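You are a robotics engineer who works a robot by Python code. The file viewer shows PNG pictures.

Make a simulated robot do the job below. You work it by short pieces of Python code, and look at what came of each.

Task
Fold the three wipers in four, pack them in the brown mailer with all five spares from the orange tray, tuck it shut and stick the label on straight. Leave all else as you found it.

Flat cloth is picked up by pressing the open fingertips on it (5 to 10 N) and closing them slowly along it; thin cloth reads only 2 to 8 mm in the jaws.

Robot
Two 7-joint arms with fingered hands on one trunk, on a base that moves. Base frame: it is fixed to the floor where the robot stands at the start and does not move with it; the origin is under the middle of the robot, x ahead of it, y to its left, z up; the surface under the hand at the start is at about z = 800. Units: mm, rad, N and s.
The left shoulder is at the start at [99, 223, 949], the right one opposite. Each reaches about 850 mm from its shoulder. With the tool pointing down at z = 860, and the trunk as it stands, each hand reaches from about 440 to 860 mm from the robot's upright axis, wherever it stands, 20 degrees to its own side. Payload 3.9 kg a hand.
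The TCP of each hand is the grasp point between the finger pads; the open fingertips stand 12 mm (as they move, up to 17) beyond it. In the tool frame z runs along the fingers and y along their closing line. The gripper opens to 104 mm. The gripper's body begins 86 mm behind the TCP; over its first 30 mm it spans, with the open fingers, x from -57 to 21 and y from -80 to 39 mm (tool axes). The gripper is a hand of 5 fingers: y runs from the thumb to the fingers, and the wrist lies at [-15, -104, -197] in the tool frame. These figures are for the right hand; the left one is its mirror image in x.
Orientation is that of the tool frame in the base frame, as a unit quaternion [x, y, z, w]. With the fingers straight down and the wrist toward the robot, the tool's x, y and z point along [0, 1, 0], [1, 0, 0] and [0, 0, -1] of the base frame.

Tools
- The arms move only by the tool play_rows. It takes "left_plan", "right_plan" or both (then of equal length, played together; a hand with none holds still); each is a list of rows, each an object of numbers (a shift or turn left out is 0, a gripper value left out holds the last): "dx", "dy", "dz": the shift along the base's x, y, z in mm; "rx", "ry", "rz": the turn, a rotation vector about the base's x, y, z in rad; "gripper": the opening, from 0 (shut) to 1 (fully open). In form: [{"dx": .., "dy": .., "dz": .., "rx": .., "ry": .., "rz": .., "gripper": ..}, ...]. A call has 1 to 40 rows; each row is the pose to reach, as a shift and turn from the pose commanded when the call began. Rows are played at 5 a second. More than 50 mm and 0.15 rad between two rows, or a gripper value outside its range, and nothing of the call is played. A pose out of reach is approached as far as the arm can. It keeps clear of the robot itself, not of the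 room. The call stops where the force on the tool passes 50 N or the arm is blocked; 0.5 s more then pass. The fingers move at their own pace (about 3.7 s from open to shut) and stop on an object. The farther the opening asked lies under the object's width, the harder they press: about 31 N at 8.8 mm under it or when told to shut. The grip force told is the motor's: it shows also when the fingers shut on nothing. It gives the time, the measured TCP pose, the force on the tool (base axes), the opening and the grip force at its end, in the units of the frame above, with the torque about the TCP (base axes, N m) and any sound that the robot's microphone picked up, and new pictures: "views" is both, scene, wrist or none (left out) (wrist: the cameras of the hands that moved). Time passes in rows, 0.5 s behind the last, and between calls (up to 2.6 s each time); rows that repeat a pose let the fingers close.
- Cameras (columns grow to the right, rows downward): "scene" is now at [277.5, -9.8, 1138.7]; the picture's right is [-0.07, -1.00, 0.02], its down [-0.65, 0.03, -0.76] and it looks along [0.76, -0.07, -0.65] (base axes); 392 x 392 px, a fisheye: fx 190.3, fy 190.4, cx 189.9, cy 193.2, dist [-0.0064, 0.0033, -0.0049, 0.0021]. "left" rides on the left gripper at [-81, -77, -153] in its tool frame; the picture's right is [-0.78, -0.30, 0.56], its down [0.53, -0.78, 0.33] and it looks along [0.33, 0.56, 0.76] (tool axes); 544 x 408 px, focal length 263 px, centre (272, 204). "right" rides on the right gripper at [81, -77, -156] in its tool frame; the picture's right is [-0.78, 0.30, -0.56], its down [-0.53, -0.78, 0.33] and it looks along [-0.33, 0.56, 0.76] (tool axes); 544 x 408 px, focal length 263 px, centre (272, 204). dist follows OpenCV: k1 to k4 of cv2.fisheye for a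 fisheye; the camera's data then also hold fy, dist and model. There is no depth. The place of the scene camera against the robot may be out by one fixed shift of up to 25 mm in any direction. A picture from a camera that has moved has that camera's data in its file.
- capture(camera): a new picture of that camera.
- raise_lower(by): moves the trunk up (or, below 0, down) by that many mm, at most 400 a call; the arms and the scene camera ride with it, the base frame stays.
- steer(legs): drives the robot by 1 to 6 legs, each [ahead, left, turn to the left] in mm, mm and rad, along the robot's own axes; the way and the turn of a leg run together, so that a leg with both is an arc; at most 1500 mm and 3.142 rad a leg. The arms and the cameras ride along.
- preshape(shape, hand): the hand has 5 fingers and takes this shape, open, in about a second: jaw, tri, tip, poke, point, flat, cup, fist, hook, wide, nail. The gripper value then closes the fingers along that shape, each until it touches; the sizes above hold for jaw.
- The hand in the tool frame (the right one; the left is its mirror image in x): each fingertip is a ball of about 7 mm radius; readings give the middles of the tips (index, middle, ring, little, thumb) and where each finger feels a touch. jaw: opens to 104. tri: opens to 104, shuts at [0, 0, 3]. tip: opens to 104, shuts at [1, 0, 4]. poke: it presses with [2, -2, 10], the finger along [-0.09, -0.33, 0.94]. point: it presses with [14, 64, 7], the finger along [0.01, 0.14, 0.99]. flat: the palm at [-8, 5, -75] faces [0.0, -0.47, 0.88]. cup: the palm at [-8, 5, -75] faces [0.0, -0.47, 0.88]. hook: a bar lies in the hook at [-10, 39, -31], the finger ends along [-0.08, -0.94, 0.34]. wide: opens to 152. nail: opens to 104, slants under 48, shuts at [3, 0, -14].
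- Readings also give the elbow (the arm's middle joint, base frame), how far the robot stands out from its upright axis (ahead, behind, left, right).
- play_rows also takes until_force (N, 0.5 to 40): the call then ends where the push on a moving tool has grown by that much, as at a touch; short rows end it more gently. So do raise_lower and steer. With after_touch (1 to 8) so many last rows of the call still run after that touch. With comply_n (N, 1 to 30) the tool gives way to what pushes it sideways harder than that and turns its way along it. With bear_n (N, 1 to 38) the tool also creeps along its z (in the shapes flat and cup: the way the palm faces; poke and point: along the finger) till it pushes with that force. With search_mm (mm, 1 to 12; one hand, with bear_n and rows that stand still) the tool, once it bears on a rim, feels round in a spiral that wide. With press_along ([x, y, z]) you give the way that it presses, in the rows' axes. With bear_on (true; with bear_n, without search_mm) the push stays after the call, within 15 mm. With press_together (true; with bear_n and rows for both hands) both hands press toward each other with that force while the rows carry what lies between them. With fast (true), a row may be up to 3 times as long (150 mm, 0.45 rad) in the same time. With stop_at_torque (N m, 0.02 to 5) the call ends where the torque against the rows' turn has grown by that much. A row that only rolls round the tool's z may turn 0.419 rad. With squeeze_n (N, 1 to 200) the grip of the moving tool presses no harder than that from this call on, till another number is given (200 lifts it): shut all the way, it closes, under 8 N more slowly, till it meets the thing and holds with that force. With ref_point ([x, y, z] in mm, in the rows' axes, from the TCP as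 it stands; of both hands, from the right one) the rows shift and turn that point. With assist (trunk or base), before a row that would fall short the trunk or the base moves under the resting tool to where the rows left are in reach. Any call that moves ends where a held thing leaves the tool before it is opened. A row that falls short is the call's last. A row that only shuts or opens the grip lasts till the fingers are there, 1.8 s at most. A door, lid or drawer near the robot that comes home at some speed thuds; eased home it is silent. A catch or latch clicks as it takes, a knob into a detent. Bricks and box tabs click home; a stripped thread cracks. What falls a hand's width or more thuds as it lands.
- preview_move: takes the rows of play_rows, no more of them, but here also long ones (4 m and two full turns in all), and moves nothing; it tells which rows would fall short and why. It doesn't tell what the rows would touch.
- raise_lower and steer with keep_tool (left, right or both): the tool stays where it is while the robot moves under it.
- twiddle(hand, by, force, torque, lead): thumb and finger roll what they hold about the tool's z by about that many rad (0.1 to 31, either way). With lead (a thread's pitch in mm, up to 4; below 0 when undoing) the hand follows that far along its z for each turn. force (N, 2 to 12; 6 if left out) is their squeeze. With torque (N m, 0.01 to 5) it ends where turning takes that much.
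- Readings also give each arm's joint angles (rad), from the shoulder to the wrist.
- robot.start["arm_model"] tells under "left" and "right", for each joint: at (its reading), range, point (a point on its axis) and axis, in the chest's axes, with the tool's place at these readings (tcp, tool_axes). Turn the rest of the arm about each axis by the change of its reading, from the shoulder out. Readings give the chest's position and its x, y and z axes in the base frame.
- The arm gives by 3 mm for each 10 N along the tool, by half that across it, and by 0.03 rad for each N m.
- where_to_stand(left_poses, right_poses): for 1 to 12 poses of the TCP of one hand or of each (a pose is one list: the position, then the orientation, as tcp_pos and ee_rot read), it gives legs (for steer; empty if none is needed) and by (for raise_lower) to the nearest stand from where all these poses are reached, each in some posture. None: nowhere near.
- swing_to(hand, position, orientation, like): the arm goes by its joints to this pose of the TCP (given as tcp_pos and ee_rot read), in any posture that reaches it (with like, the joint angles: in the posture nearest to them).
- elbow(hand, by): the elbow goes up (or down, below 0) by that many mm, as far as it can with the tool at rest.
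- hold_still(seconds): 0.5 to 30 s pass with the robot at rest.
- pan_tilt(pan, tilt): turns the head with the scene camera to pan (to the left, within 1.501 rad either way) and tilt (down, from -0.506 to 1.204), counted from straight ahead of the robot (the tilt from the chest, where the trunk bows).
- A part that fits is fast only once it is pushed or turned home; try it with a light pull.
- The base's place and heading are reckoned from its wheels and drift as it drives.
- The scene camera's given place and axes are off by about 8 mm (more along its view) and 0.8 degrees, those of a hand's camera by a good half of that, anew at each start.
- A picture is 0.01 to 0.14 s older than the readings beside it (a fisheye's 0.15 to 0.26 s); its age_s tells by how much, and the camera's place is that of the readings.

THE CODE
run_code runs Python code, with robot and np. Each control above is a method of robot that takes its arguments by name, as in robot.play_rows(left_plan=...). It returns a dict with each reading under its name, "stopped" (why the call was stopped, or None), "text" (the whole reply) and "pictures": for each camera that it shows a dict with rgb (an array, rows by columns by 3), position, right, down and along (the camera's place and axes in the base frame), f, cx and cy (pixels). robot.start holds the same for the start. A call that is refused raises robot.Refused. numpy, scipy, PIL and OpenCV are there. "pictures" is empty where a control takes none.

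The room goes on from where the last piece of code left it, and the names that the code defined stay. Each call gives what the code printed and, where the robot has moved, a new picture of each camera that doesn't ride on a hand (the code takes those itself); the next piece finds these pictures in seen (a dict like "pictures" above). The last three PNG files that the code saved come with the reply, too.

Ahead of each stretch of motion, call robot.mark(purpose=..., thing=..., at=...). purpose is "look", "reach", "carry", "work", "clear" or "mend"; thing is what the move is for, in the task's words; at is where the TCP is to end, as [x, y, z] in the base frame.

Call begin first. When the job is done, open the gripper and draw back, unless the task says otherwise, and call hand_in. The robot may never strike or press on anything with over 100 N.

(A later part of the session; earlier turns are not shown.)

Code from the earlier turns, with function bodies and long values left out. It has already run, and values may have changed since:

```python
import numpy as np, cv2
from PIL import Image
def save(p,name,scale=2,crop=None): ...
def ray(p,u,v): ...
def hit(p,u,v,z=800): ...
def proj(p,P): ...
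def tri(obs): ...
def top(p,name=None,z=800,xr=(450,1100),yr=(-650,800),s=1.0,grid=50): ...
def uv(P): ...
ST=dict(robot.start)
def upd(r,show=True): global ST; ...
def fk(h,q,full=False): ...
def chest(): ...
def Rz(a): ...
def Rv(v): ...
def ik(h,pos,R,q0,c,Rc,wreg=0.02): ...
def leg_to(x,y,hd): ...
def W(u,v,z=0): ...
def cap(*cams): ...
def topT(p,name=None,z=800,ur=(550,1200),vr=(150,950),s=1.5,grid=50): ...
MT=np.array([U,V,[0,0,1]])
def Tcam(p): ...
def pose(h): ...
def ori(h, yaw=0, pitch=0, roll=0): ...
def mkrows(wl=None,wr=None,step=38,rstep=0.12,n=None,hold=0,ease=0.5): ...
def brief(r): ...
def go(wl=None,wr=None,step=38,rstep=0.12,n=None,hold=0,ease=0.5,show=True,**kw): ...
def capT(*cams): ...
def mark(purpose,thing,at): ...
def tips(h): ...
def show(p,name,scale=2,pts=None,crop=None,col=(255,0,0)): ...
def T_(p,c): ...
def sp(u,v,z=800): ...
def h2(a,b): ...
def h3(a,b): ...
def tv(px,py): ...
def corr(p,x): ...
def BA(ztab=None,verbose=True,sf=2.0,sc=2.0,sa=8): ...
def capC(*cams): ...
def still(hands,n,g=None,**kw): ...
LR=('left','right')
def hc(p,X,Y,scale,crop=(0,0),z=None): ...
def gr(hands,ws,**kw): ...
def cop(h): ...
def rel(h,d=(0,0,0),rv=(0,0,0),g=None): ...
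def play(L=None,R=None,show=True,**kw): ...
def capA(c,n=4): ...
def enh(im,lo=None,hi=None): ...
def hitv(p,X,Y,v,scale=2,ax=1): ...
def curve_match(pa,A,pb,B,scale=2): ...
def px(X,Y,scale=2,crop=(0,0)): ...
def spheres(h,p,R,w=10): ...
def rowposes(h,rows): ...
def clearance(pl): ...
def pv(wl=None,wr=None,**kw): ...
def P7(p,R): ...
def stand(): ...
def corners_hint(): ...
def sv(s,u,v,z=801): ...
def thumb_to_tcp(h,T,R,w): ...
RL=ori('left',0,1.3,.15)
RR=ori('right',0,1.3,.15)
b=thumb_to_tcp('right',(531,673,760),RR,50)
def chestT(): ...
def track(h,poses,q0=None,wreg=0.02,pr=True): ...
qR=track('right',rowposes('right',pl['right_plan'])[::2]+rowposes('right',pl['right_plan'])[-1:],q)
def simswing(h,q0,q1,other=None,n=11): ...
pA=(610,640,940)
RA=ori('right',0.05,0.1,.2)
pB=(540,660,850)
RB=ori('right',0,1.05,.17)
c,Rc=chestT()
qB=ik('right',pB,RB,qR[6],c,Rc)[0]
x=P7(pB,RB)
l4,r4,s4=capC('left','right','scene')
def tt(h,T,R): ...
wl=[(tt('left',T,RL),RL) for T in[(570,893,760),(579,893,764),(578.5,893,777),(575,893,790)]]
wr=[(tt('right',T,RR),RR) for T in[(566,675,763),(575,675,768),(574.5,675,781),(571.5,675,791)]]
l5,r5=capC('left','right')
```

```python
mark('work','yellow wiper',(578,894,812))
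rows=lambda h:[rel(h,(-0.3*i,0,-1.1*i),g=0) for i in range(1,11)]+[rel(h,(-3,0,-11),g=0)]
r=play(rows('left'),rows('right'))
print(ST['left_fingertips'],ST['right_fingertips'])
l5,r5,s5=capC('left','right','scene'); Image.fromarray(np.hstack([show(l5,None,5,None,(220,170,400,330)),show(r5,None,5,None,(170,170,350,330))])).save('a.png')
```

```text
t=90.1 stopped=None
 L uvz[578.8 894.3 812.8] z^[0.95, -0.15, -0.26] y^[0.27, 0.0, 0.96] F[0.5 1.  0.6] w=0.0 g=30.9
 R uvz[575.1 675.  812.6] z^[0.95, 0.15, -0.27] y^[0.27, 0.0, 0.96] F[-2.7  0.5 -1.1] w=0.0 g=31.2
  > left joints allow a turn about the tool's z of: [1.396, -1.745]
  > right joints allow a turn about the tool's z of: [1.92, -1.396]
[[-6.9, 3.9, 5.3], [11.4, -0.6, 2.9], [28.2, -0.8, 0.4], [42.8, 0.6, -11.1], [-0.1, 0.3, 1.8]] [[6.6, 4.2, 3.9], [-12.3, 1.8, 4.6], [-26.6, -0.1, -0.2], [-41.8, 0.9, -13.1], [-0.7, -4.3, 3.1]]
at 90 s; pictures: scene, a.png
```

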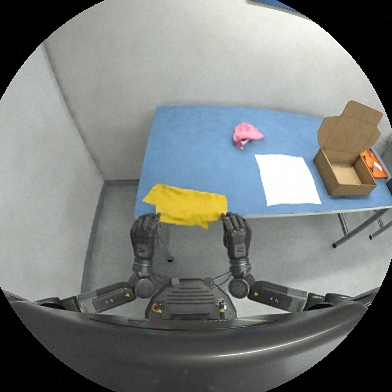

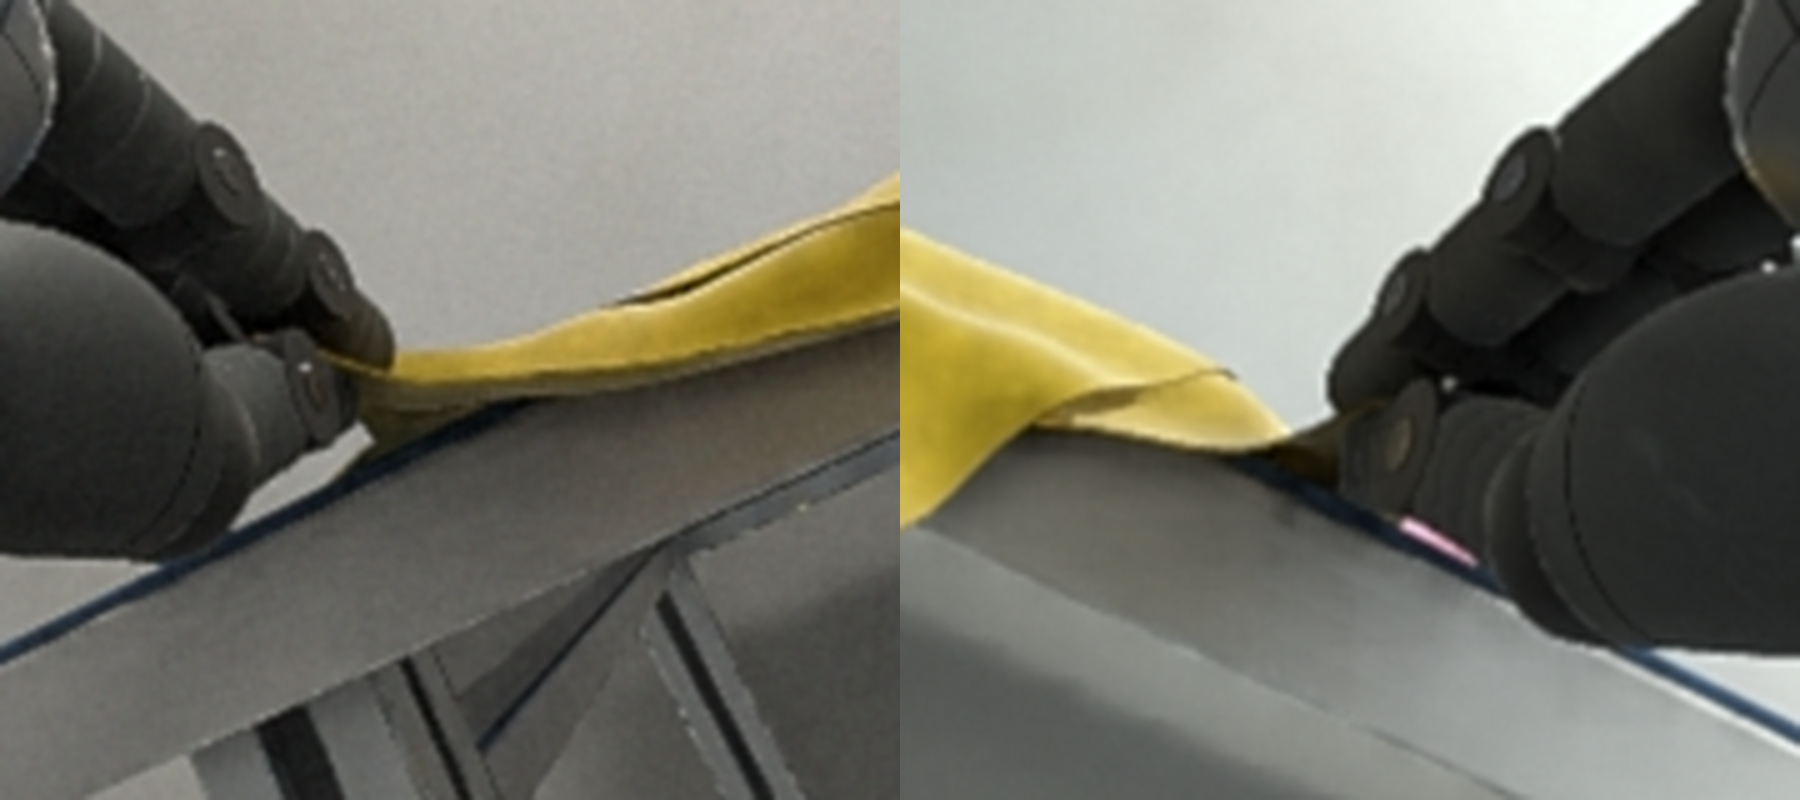

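```python
mark('work','yellow wiper',(620,986,1068))
def both(u,vc,z,pit,sep=221,roll=.15,du=0,g=None,yaw=0):
    return ((u+du/2,vc+sep/2,z),ori('left',yaw,pit,roll),g),((u-du/2,vc-sep/2,z),ori('right',yaw,pit,roll),g)
def two(*ws): return [w[0] for w in ws],[w[1] for w in ws]
wl,wr=two(both(585,785,860,1.15,220),both(610,795,960,.75),both(625,840,1050,.4),both(620,876,1068,.3))
pv(wl,wr,step=28); go(wl,wr,step=28,hold=2)
l4,r4,s4=capC('left','right','scene'); show(l4,'l.png',2); show(r4,'r.png',2); show(s4,'a.png',6,None,(90,100,260,240))
```

```text
12 rows: left hand would fall short: row 7, 8, 9, 10, 11, 12 (row 7: joint 4 at its end (1 is at the shoulder); short by 25.0 mm and 0.087 rad; another posture of the arm reaches the last pose; with assist the robot looks for a place from which the rows are in reach) | right hand would fall short: row 7, 8, 9, 10, 11, 12 (row 7: joint 4 at its end (1 is at the shoulder); short by 20.0 mm and 0.07 rad; another posture of the arm reaches the last pose; with assist the robot looks for a place from which the rows are in reach) || hand-hand (46, 1, 0, 0)  table (np.float64(10.9), 0, 'left', 16)
t=92.7 stopped=None
 L uvz[610.7 905.5 961. ] z^[0.67, -0.15, -0.72] y^[0.73, 0.0, 0.68] F[-0.2  1.1  0.2] w=0.0 g=30.6
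 R uvz[612.5 686.6 965.5] z^[0.66, 0.14, -0.74] y^[0.74, -0.0, 0.67] F[ 1.3  0.3 -0.5] w=0.0 g=31.2
  > left hand out of reach, approached as far as the arm can: row 7 (row 7: joint 4 at its end (1 is at the shoulder); short by 25.0 mm and 0.087 rad)
  > right hand out of reach, approached as far as the arm can: row 7 (row 7: joint 4 at its end (1 is at the shoulder); short by 20.0 mm and 0.07 rad)
  > left joints allow a turn about the tool's z of: [5.76, -1.222]
  > right joints allow a turn about the tool's z of: [1.222, -5.76]
at 93 s; pictures: scene, l.png, r.png, a.png
```

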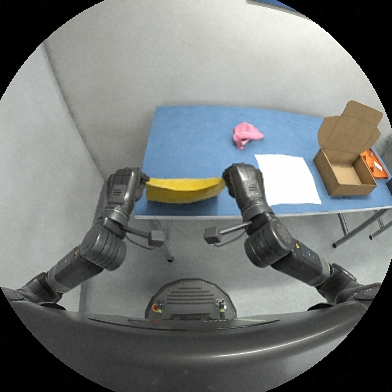

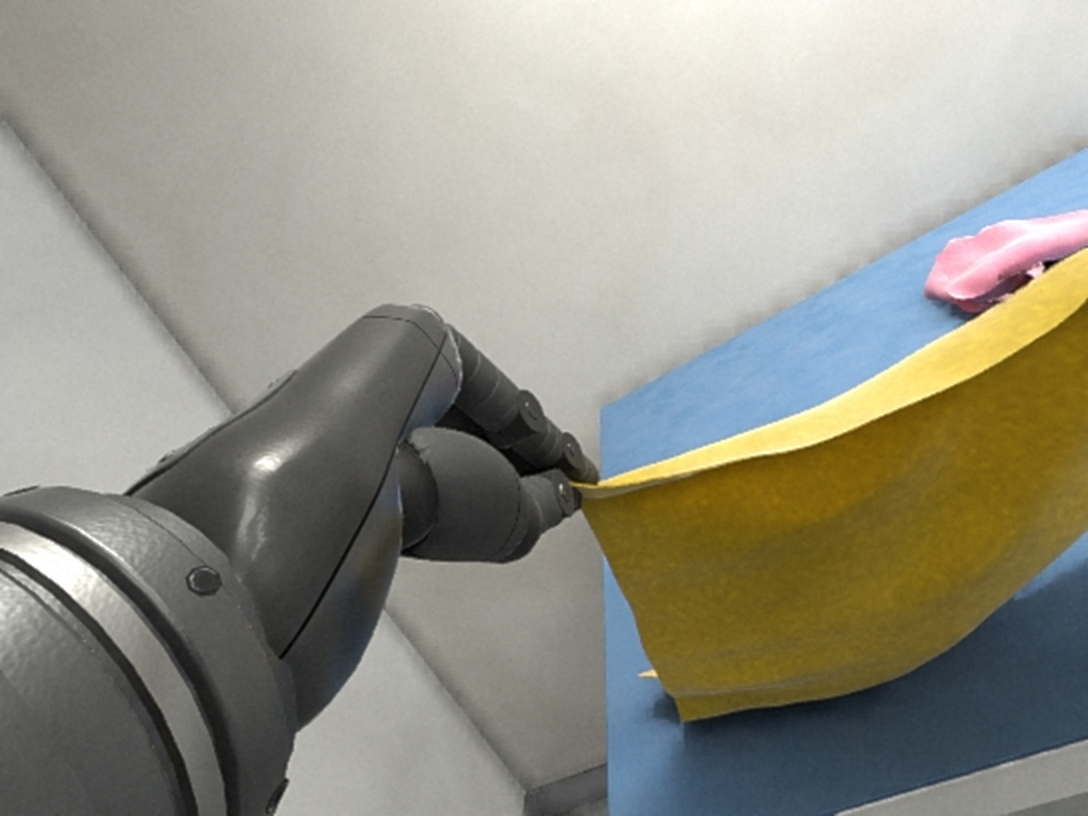

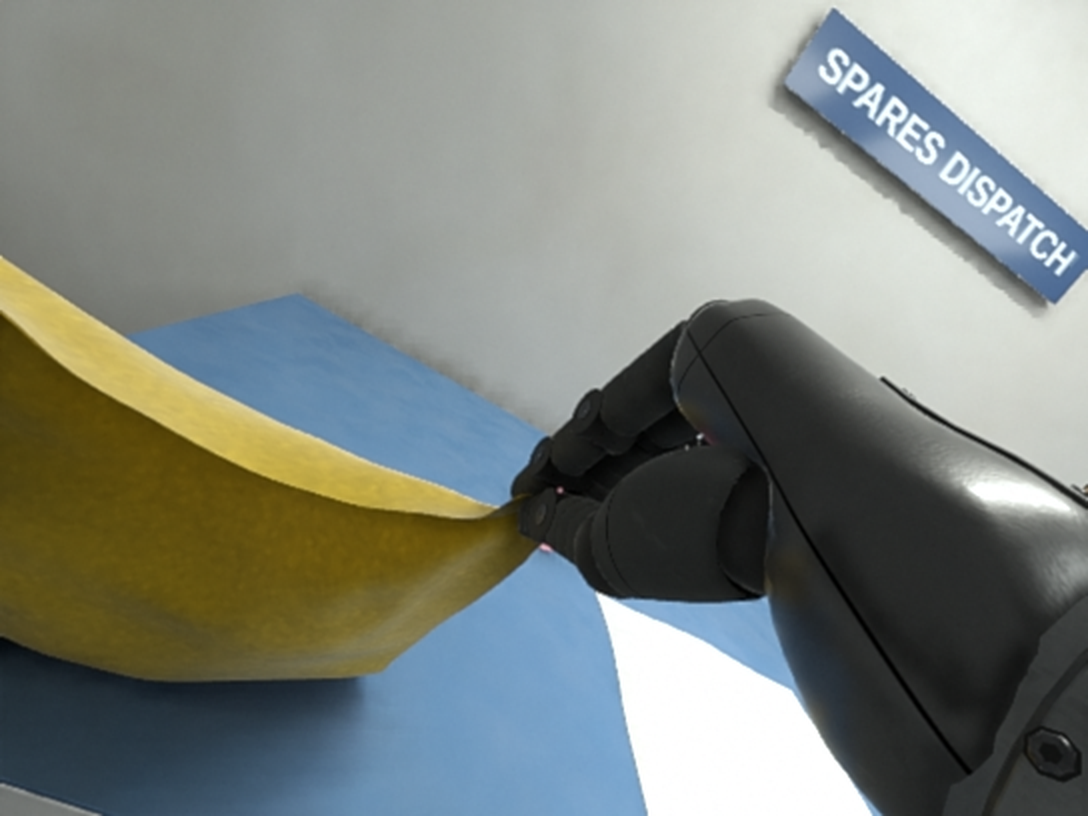

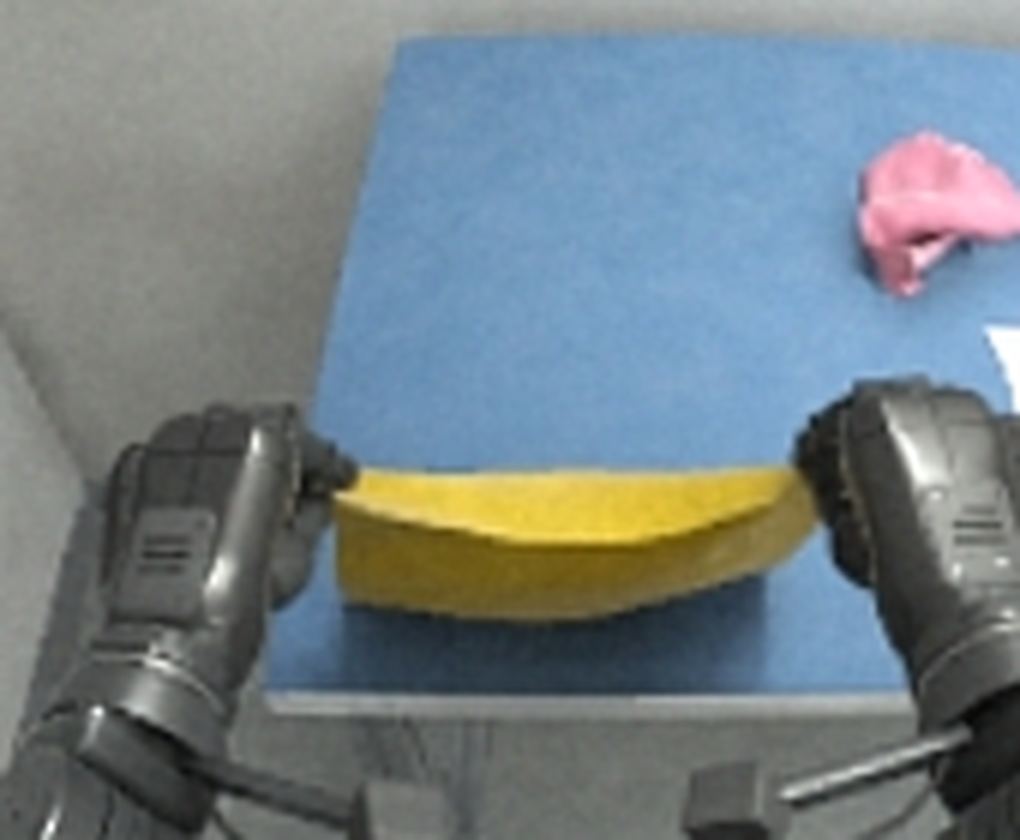

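```python
def mv(wl=None,wr=None,step=34,rstep=0.12,n=None,hold=0,ease=0.5,show=True,minhh=5,mintab=-99,**kw):
    pl=mkrows(wl,wr,step,rstep,n,hold,ease); N=len(next(iter(pl.values())))
    t=robot.preview_move(**{k:v[:40] for k,v in pl.items()})['text']; cl=clearance(pl); hh=int(cl.split('(')[1].split(',')[0])
    if 'every row is in reach' not in t or hh<minhh or N>40:
        raise RuntimeError(f'{N} rows; '+' | '.join(l for l in t.split('\n') if 'fingertips at' not in l)+' || '+cl)
    if show: print(N,'rows',cl)
    return upd(robot.play_rows(**pl,**kw),show)
def brief(r):
    s=f"t={r.get('t')} stopped={r.get('stopped')}"
    for h in LR:
        p,R=pose(h)
        s+=f"\n {h[0].upper()} uvz{p} z^{np.round(R[:,2],2).tolist()} y^{np.round(R[:,1],2).tolist()} F{MT@np.array(ST[h+'_ft_force'])} w={ST[h+'_grip_width']} g={ST[h+'_gripper_force']} q={np.round(ST[h+'_joint angles'],1).tolist()}"
    known=set(robot.start.keys())
    for l in r['text'].split('\n'):
        if l.split(':')[0] not in known and 'allow a turn' not in l and not l.startswith('stopped in'): s+='\n  > '+l
    print(s)
mv(*two(both(645,810,1000,.45),both(660,850,1055,.15),both(650,876,1070,.1)),step=25,hold=2)
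l4,r4,s4=capC('left','right','scene'); show(l4,'l.png',2); show(r4,'r.png',2); show(s4,'a.png',6,None,(70,70,260,240))
```

```text
10 rows hand-hand (45, 0, 0, 0)  table (np.float64(152.9), 0, 'left', 16)
t=99.1 stopped=None
 L uvz[ 650.5  986.2 1069.3] z^[0.09, -0.15, -0.98] y^[1.0, -0.0, 0.1] F[0.3 0.  0. ] w=0.0 g=31.6 q=[1.0, 0.7, -0.5, 2.3, 0.9, -1.9, 0.9]
 R uvz[ 649.9  765.9 1069.9] z^[0.09, 0.15, -0.98] y^[1.0, -0.0, 0.09] F[0.8 0.3 0. ] w=0.0 g=30.6 q=[1.2, 0.3, -0.8, 2.1, 0.6, -2.0, 1.2]
  > left_mean force: [0.13, -0.07, -0.07]
  > right_mean force: [0.67, 0.58, -0.14]
at 99 s; pictures: scene, l.png, r.png, a.png
```

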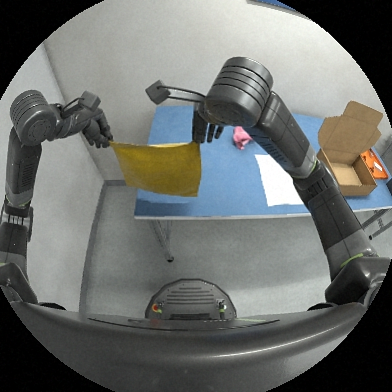

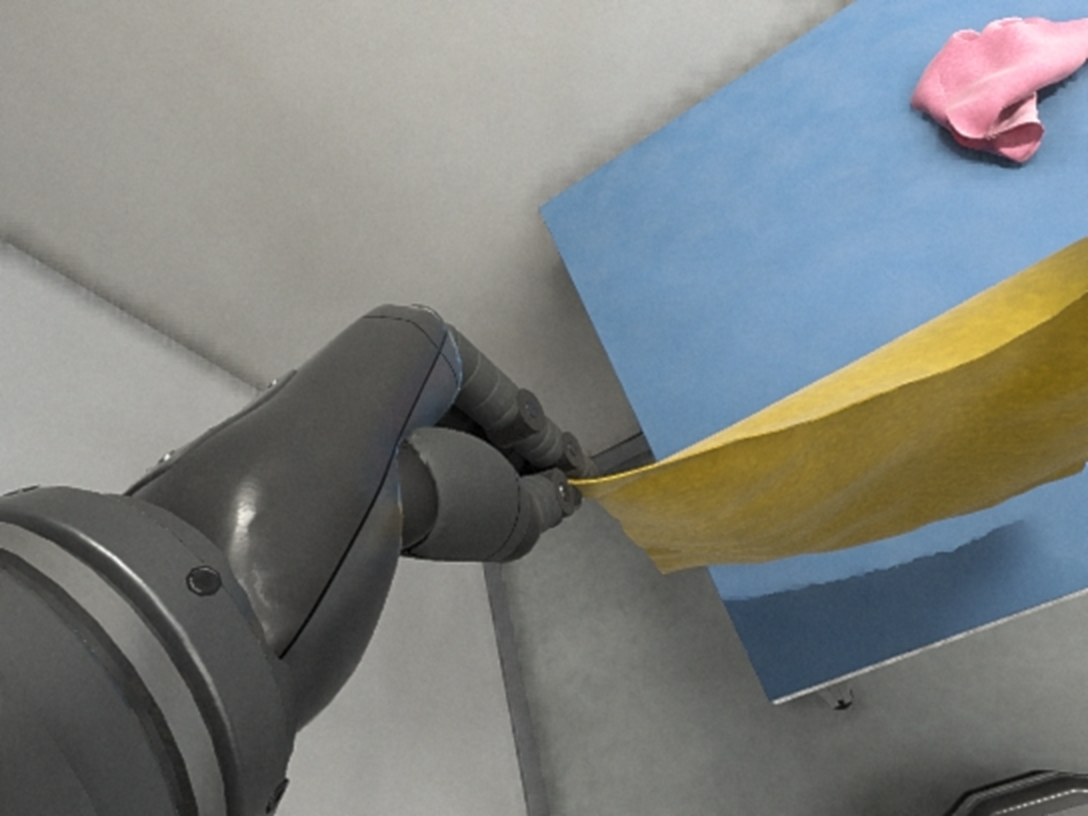

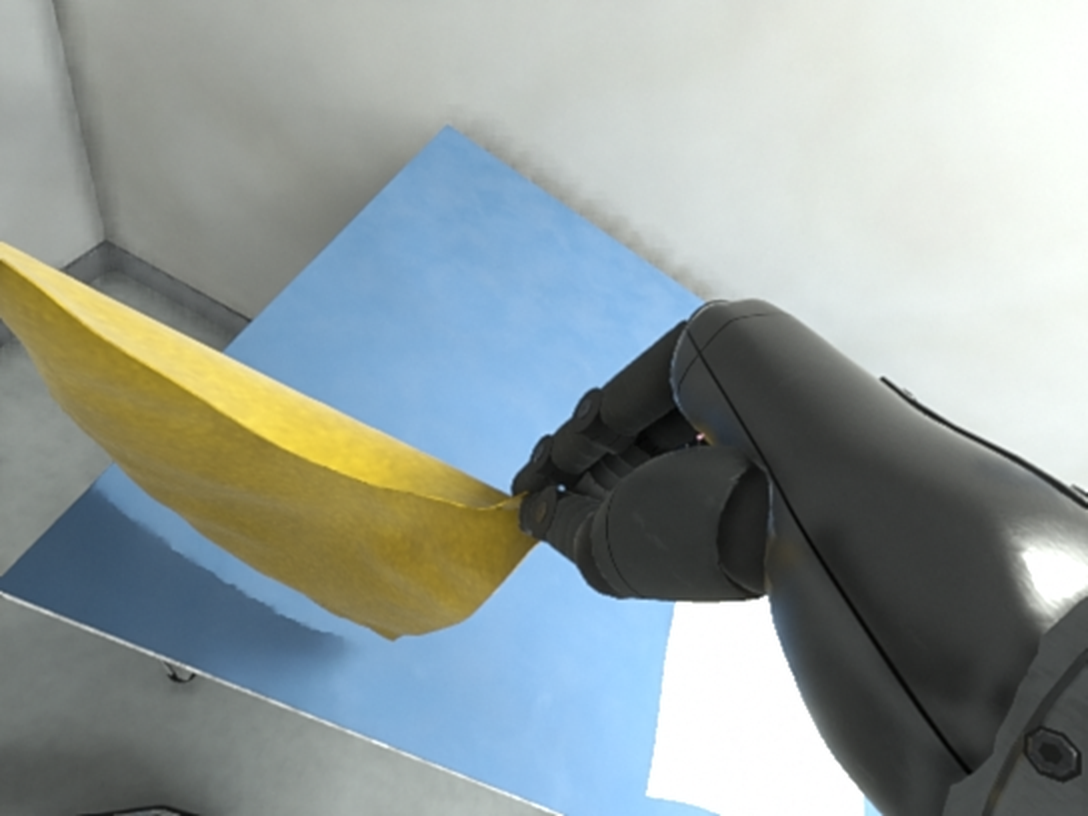

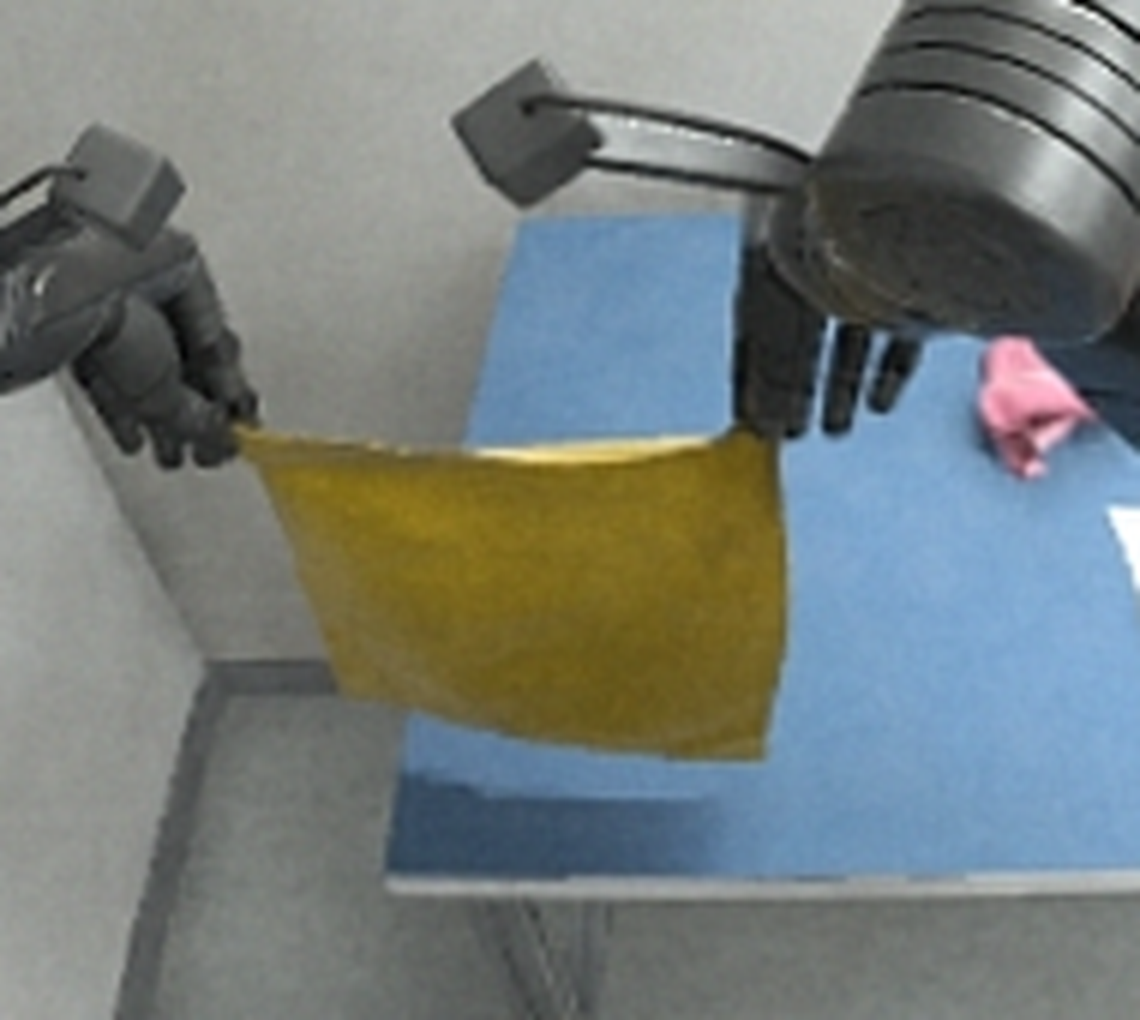

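```python
print('BL',tri([(l4,*px(664,573)),(s4,*px(340,692,6,(70,70)))]))
print('BR',tri([(r4,*px(394,639)),(s4,*px(763,760,6,(70,70))),(l4,*px(1082,472))]))
curve_match(s4,[(70+a/6,70+b/6) for a,b in[(300,437),(400,447),(500,460),(600,462),(700,447)]],r4,[(a/2,b/2) for a,b in[(0,260),(100,338),(200,402),(300,460),(380,488),(470,506),(515,500)]],1)
print(tips('left')[[0,4]],tips('right')[[0,4]])
Image.fromarray(np.hstack([show(l4,None,10,None,(260,205,340,285)),show(r4,None,10,None,(220,215,300,295))])).save('a.png')
```

```text
BL (array([ 683.3, 1003.1,  848.5]), [1.0049610908401194, 1.0044108224715982])
BR (array([633.3, 759.8, 855.9]), [2.8847683764219365, 6.584232539384409, 4.5106157058891565])
(120.0, 142.83333333333331) [ 644.8  947.  1067. ] 7.3
(136.66666666666669, 144.5) [ 631.1  906.6 1075.2] 0.2
(153.33333333333331, 146.66666666666669) [ 629.   868.6 1067.7] 0.1
(170.0, 147.0) [ 630.6  830.8 1063.1] 0.1
(186.66666666666669, 144.5) [ 640.9  793.  1060.4] 0.1
[[ 656.2  977.9 1066.2]
 [ 651.9  986.9 1068.6]] [[ 655.9  773.1 1065.9]
 [ 648.7  767.  1068. ]]
at 99 s; pictures: a.png
```

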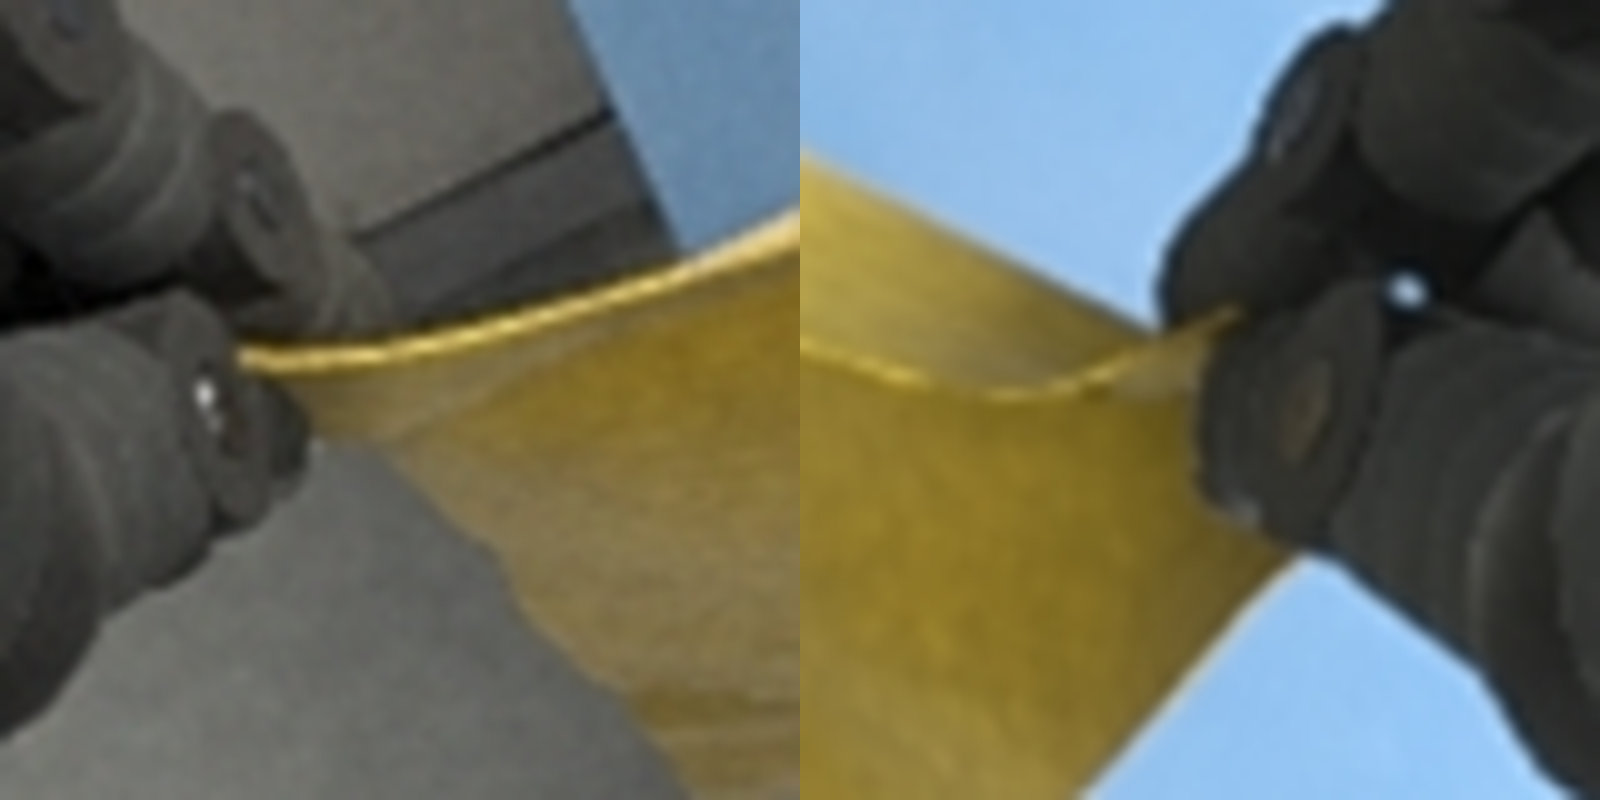

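```python
mark('work','yellow wiper',(790,987,915))
mv(*two(both(618,875,1040,.08,225),both(630,875,1016,.08,226),both(700,875,1003,.1,226),both(755,875,962,.1,226),both(795,875,918,.1,226)),step=20,hold=1)
l4,r4,s4=capC('left','right','scene'); show(l4,'l.png',2); show(r4,'r.png',2); top(s4,'a.png',802,(560,900),(680,1080),3,20)
```

```text
16 rows hand-hand (48, 0, 0, 0)  table (np.float64(105.1), 14, 'right', 16)
t=103.0 stopped=None
 L uvz[794.9 987.1 917.7] z^[0.1, -0.15, -0.98] y^[0.99, -0.0, 0.1] F[ 0.  -1.4 -0.3] w=0.0 g=30.9 q=[0.9, 0.6, -0.7, 1.7, 0.6, -1.3, 0.7]
 R uvz[794.  762.1 917.7] z^[0.1, 0.16, -0.98] y^[1.0, 0.01, 0.1] F[0.6 2.  0.1] w=0.0 g=31.0 q=[1.1, 0.4, -1.2, 1.6, 0.6, -1.3, 1.1]
at 103 s; pictures: scene, l.png, r.png, a.png
```

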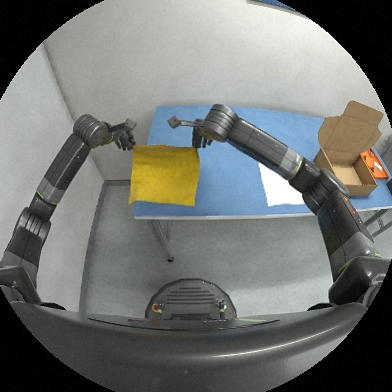

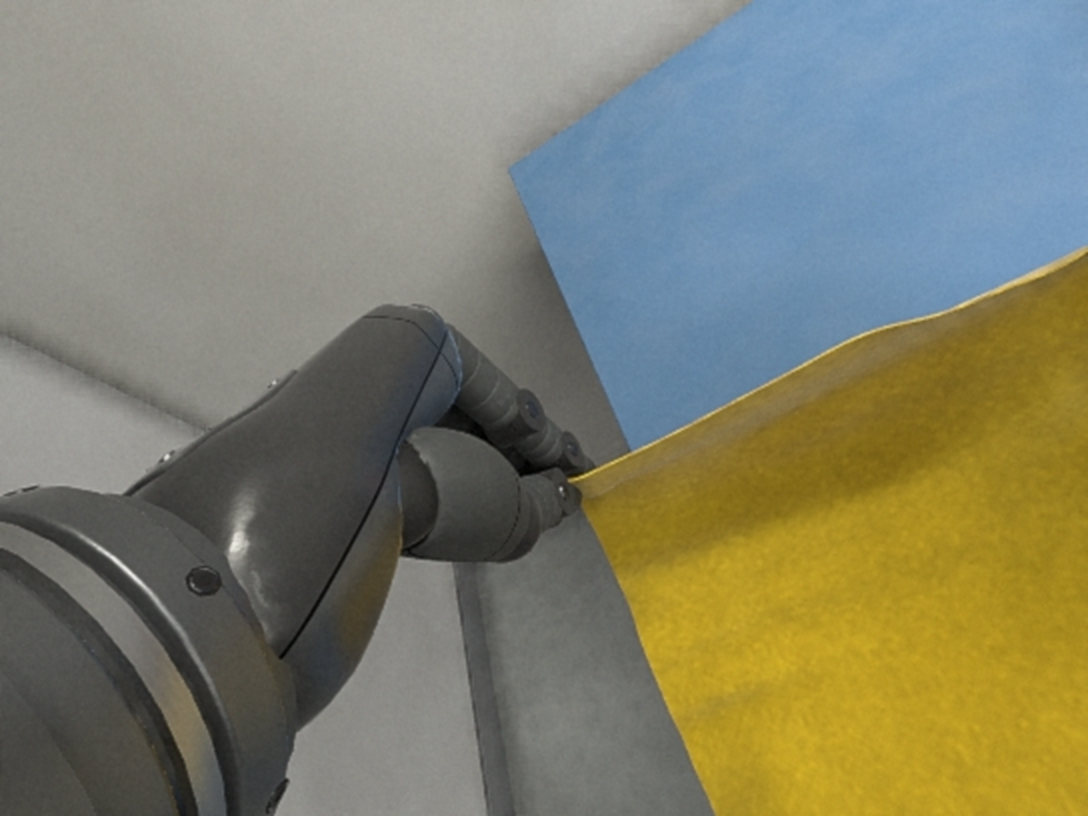

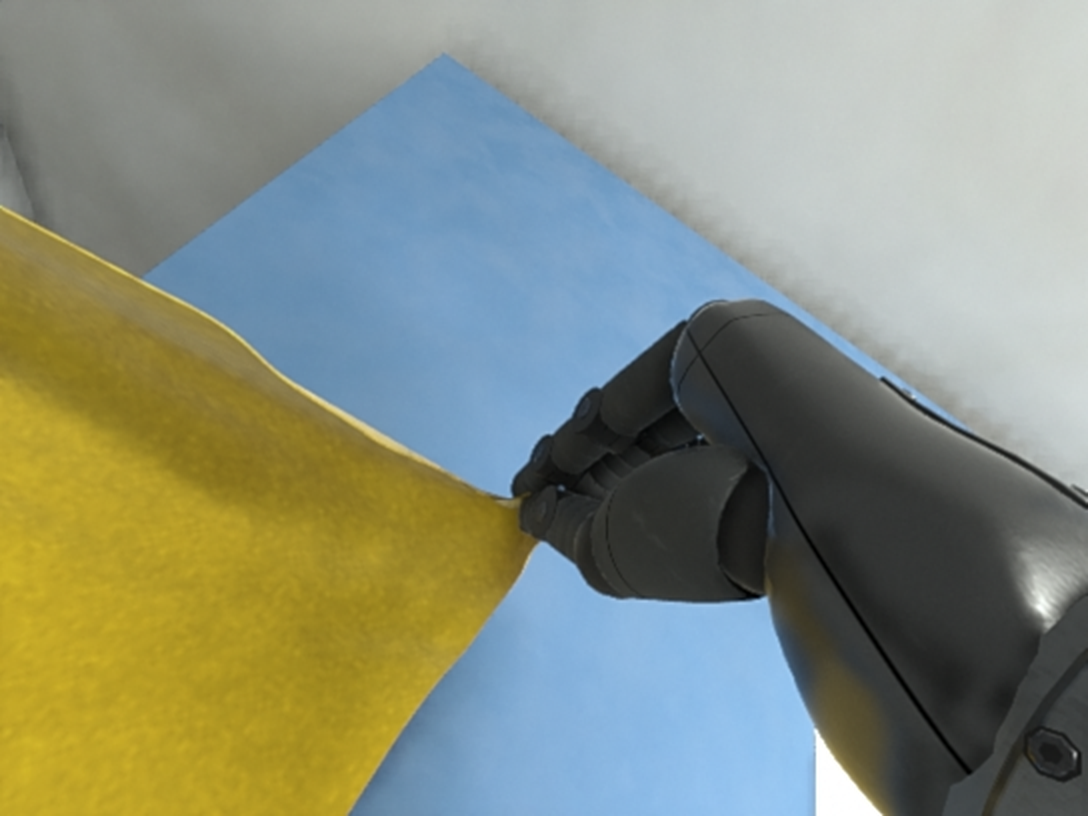

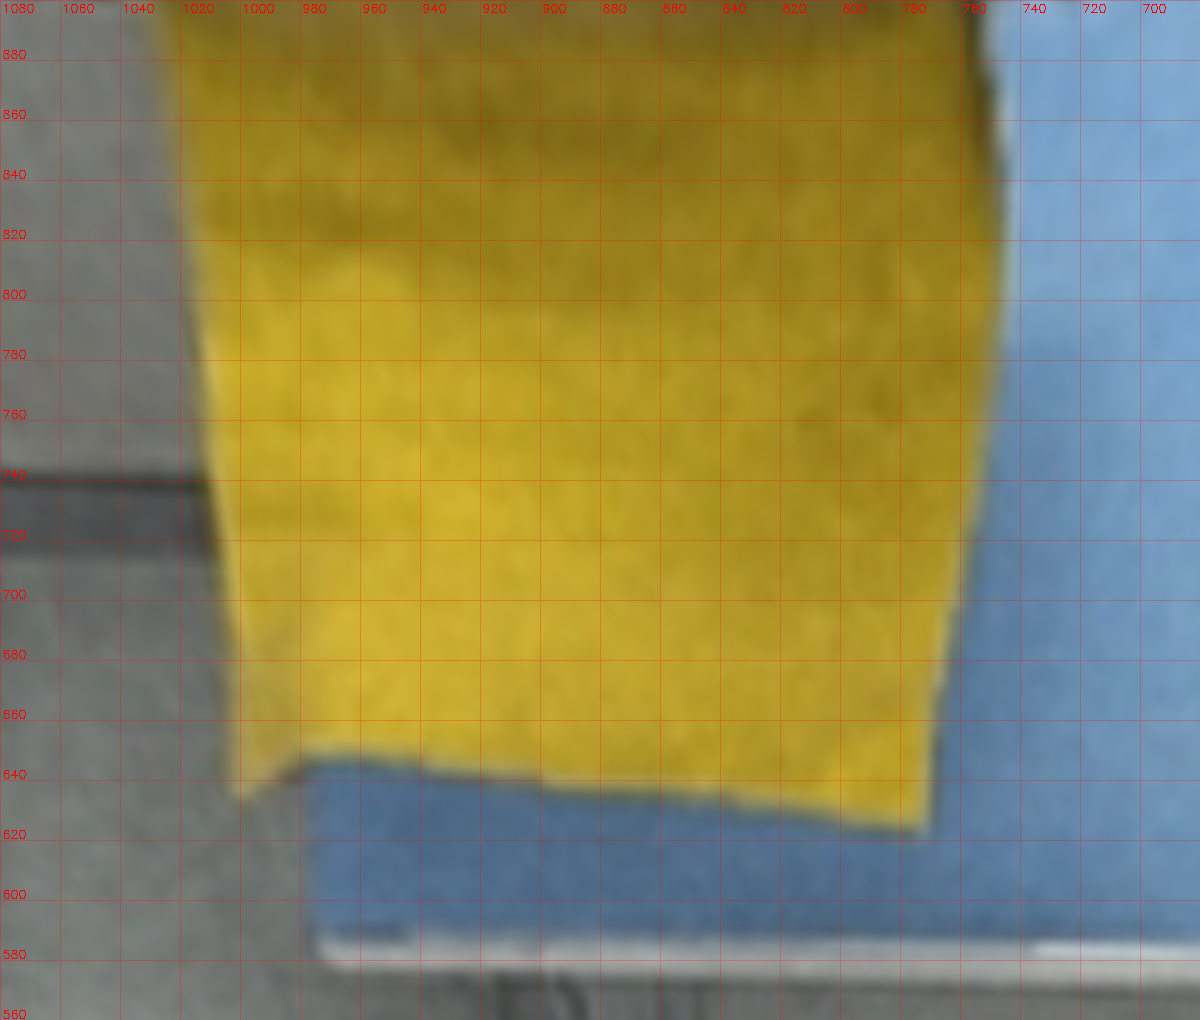

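```python
mv(*two(both(820,858,905,.15,223,du=-12),both(850,852,880,.2,223,du=-20)),step=18,hold=1)
s4=capA('scene'); top(s4,'a.png',802,(560,900),(680,1080),3,20)
```

```text
6 rows hand-hand (50, 2, 0, 0)  table (np.float64(66.5), 4, 'right', 16)
t=104.7 stopped=None
 L uvz[839.5 963.1 880.5] z^[0.19, -0.15, -0.97] y^[0.98, -0.0, 0.19] F[ 0.3 -1.3  0. ] w=0.0 g=31.0 q=[0.8, 0.5, -0.7, 1.5, 0.5, -1.1, 0.7]
 R uvz[860.2 739.7 881. ] z^[0.2, 0.15, -0.97] y^[0.98, -0.0, 0.2] F[0.3 1.8 0. ] w=0.0 g=31.0 q=[1.1, 0.3, -1.2, 1.3, 0.5, -1.0, 1.1]
at 105 s; pictures: scene, a.png
```

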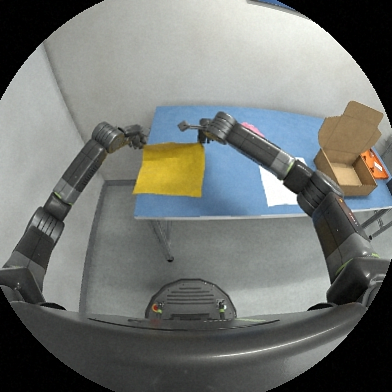

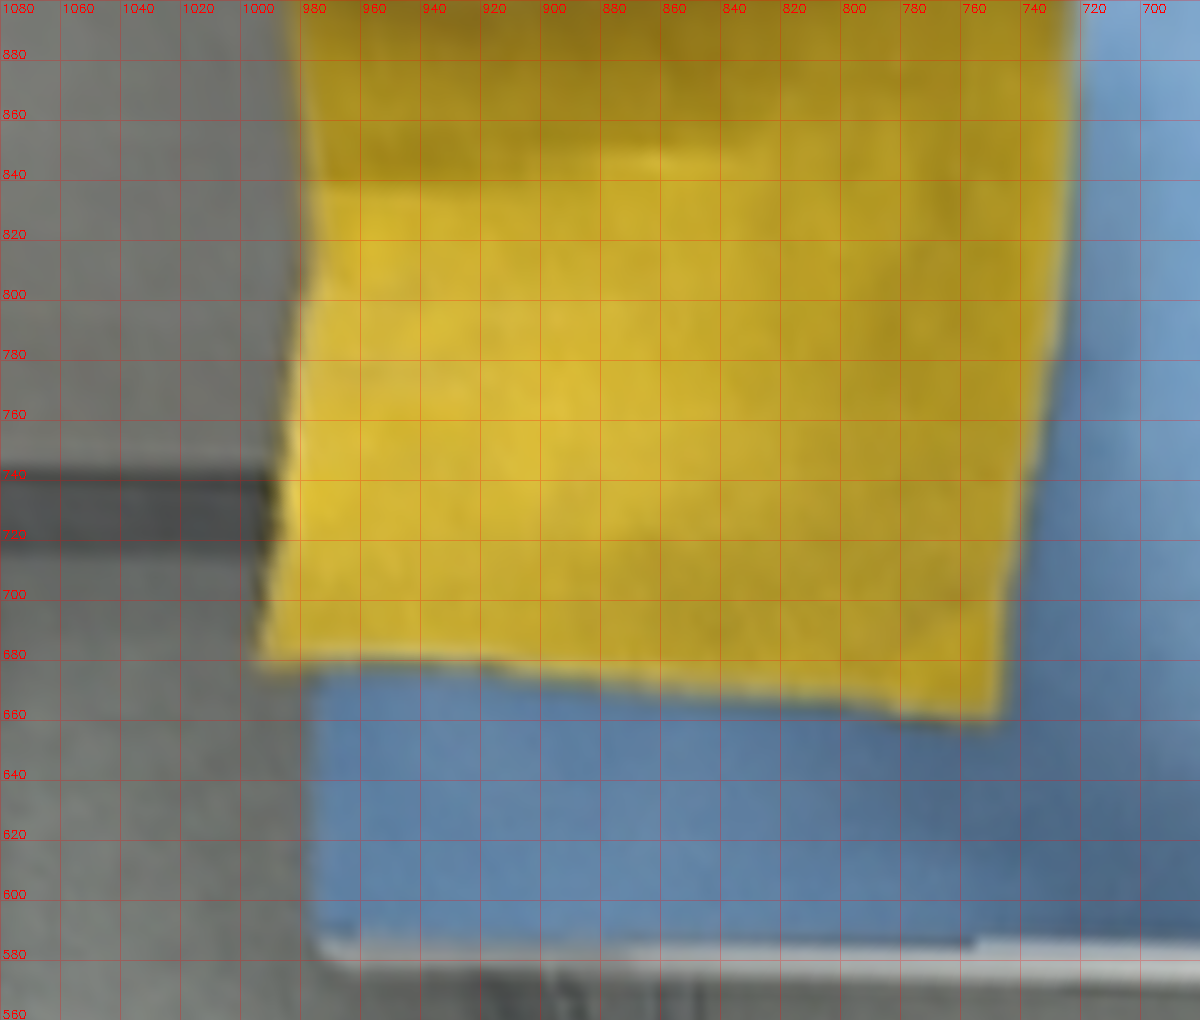

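```python
mv(*two(both(858,877,880,.2,223,du=-6)),step=10,hold=1)
s4=capA('scene'); top(s4,'a.png',802,(560,900),(680,1080),3,20)
```

```text
5 rows hand-hand (49, 1, 0, 0)  table (np.float64(66.5), 3, 'right', 16)
t=105.9 stopped=None
 L uvz[856.  989.3 880.5] z^[0.2, -0.15, -0.97] y^[0.98, 0.01, 0.2] F[ 0.  -0.7 -0.2] w=0.0 g=30.7 q=[0.9, 0.5, -0.7, 1.4, 0.5, -1.0, 0.6]
 R uvz[861.2 765.9 879. ] z^[0.2, 0.15, -0.97] y^[0.98, -0.0, 0.2] F[ 0.8  1.2 -0.1] w=0.0 g=31.5 q=[1.1, 0.3, -1.2, 1.3, 0.4, -1.0, 1.1]
at 106 s; pictures: scene, a.png
```

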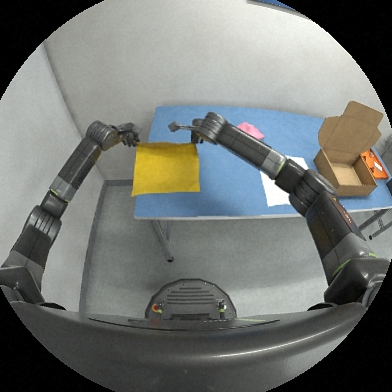

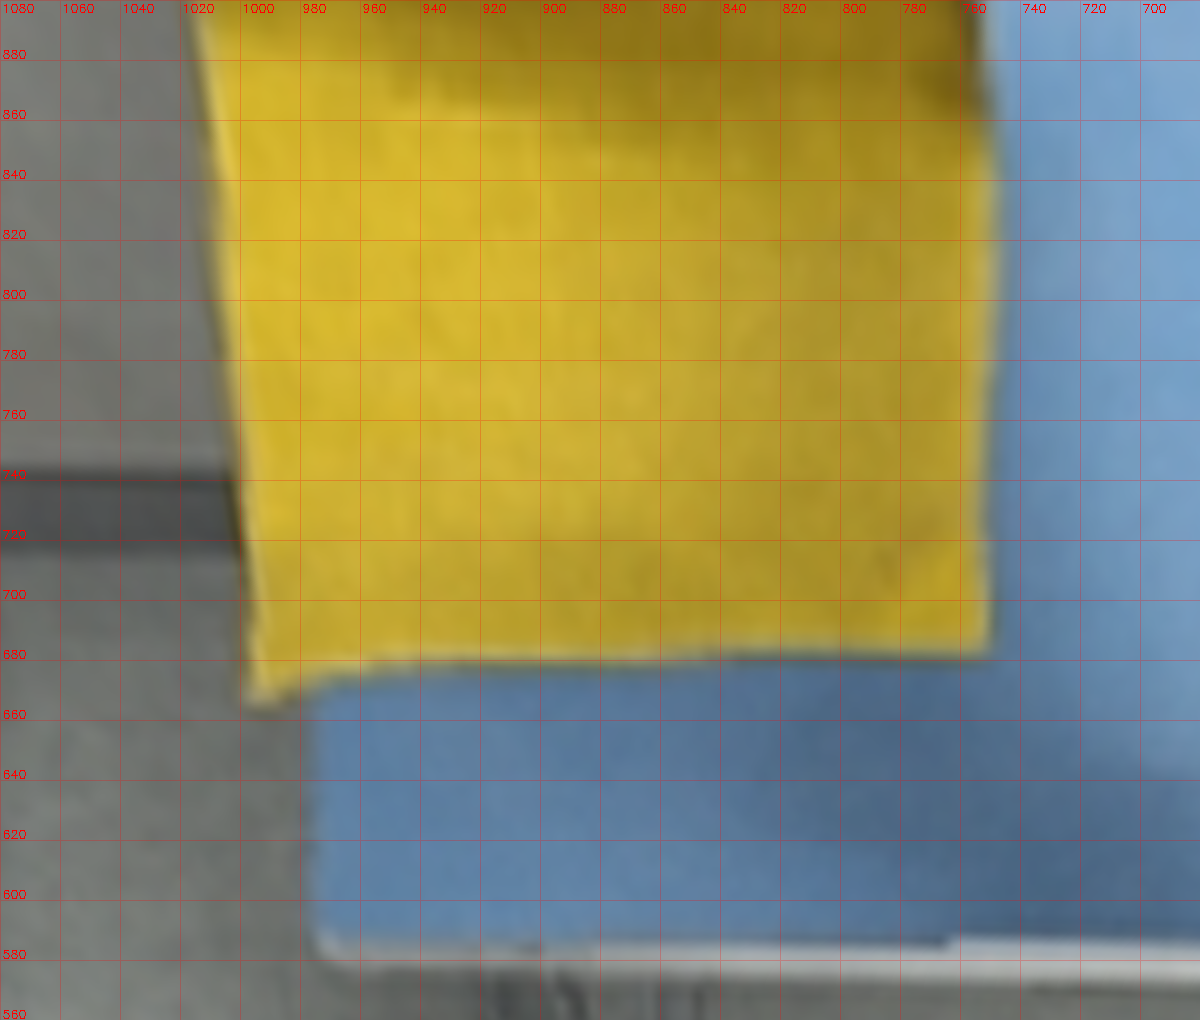

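```python
mark('work','yellow wiper',(687,987,825))
mv(*two(both(808,876,915,.3,222,du=-8),both(748,875,892,.5,222,du=-9),both(711,875,855,.65,222,du=-9),both(692,875,826,.7,222,du=-9)),step=18,hold=1)
l4,r4=capC('left','right'); s4=capA('scene'); show(l4,'l.png',2); show(r4,'r.png',2); top(s4,'a.png',806,(600,880),(680,1080),3,20)
```

```text
15 rows hand-hand (48, 1, 0, 0)  table (np.float64(10.0), 13, 'right', 16)
t=109.9 stopped=None
 L uvz[687.7 986.1 825.6] z^[0.64, -0.15, -0.75] y^[0.76, -0.0, 0.65] F[-0.1 -0.2  0.4] w=0.0 g=30.8 q=[-0.0, 0.6, -0.5, 2.0, -0.5, -0.6, 1.2]
 R uvz[697.4 763.6 827.2] z^[0.64, 0.15, -0.75] y^[0.76, 0.0, 0.65] F[ 0.2  1.7 -0.7] w=0.0 g=31.3 q=[0.7, 0.5, -1.4, 1.9, -0.6, -1.2, 1.7]
at 110 s; pictures: scene, l.png, r.png, a.png
```

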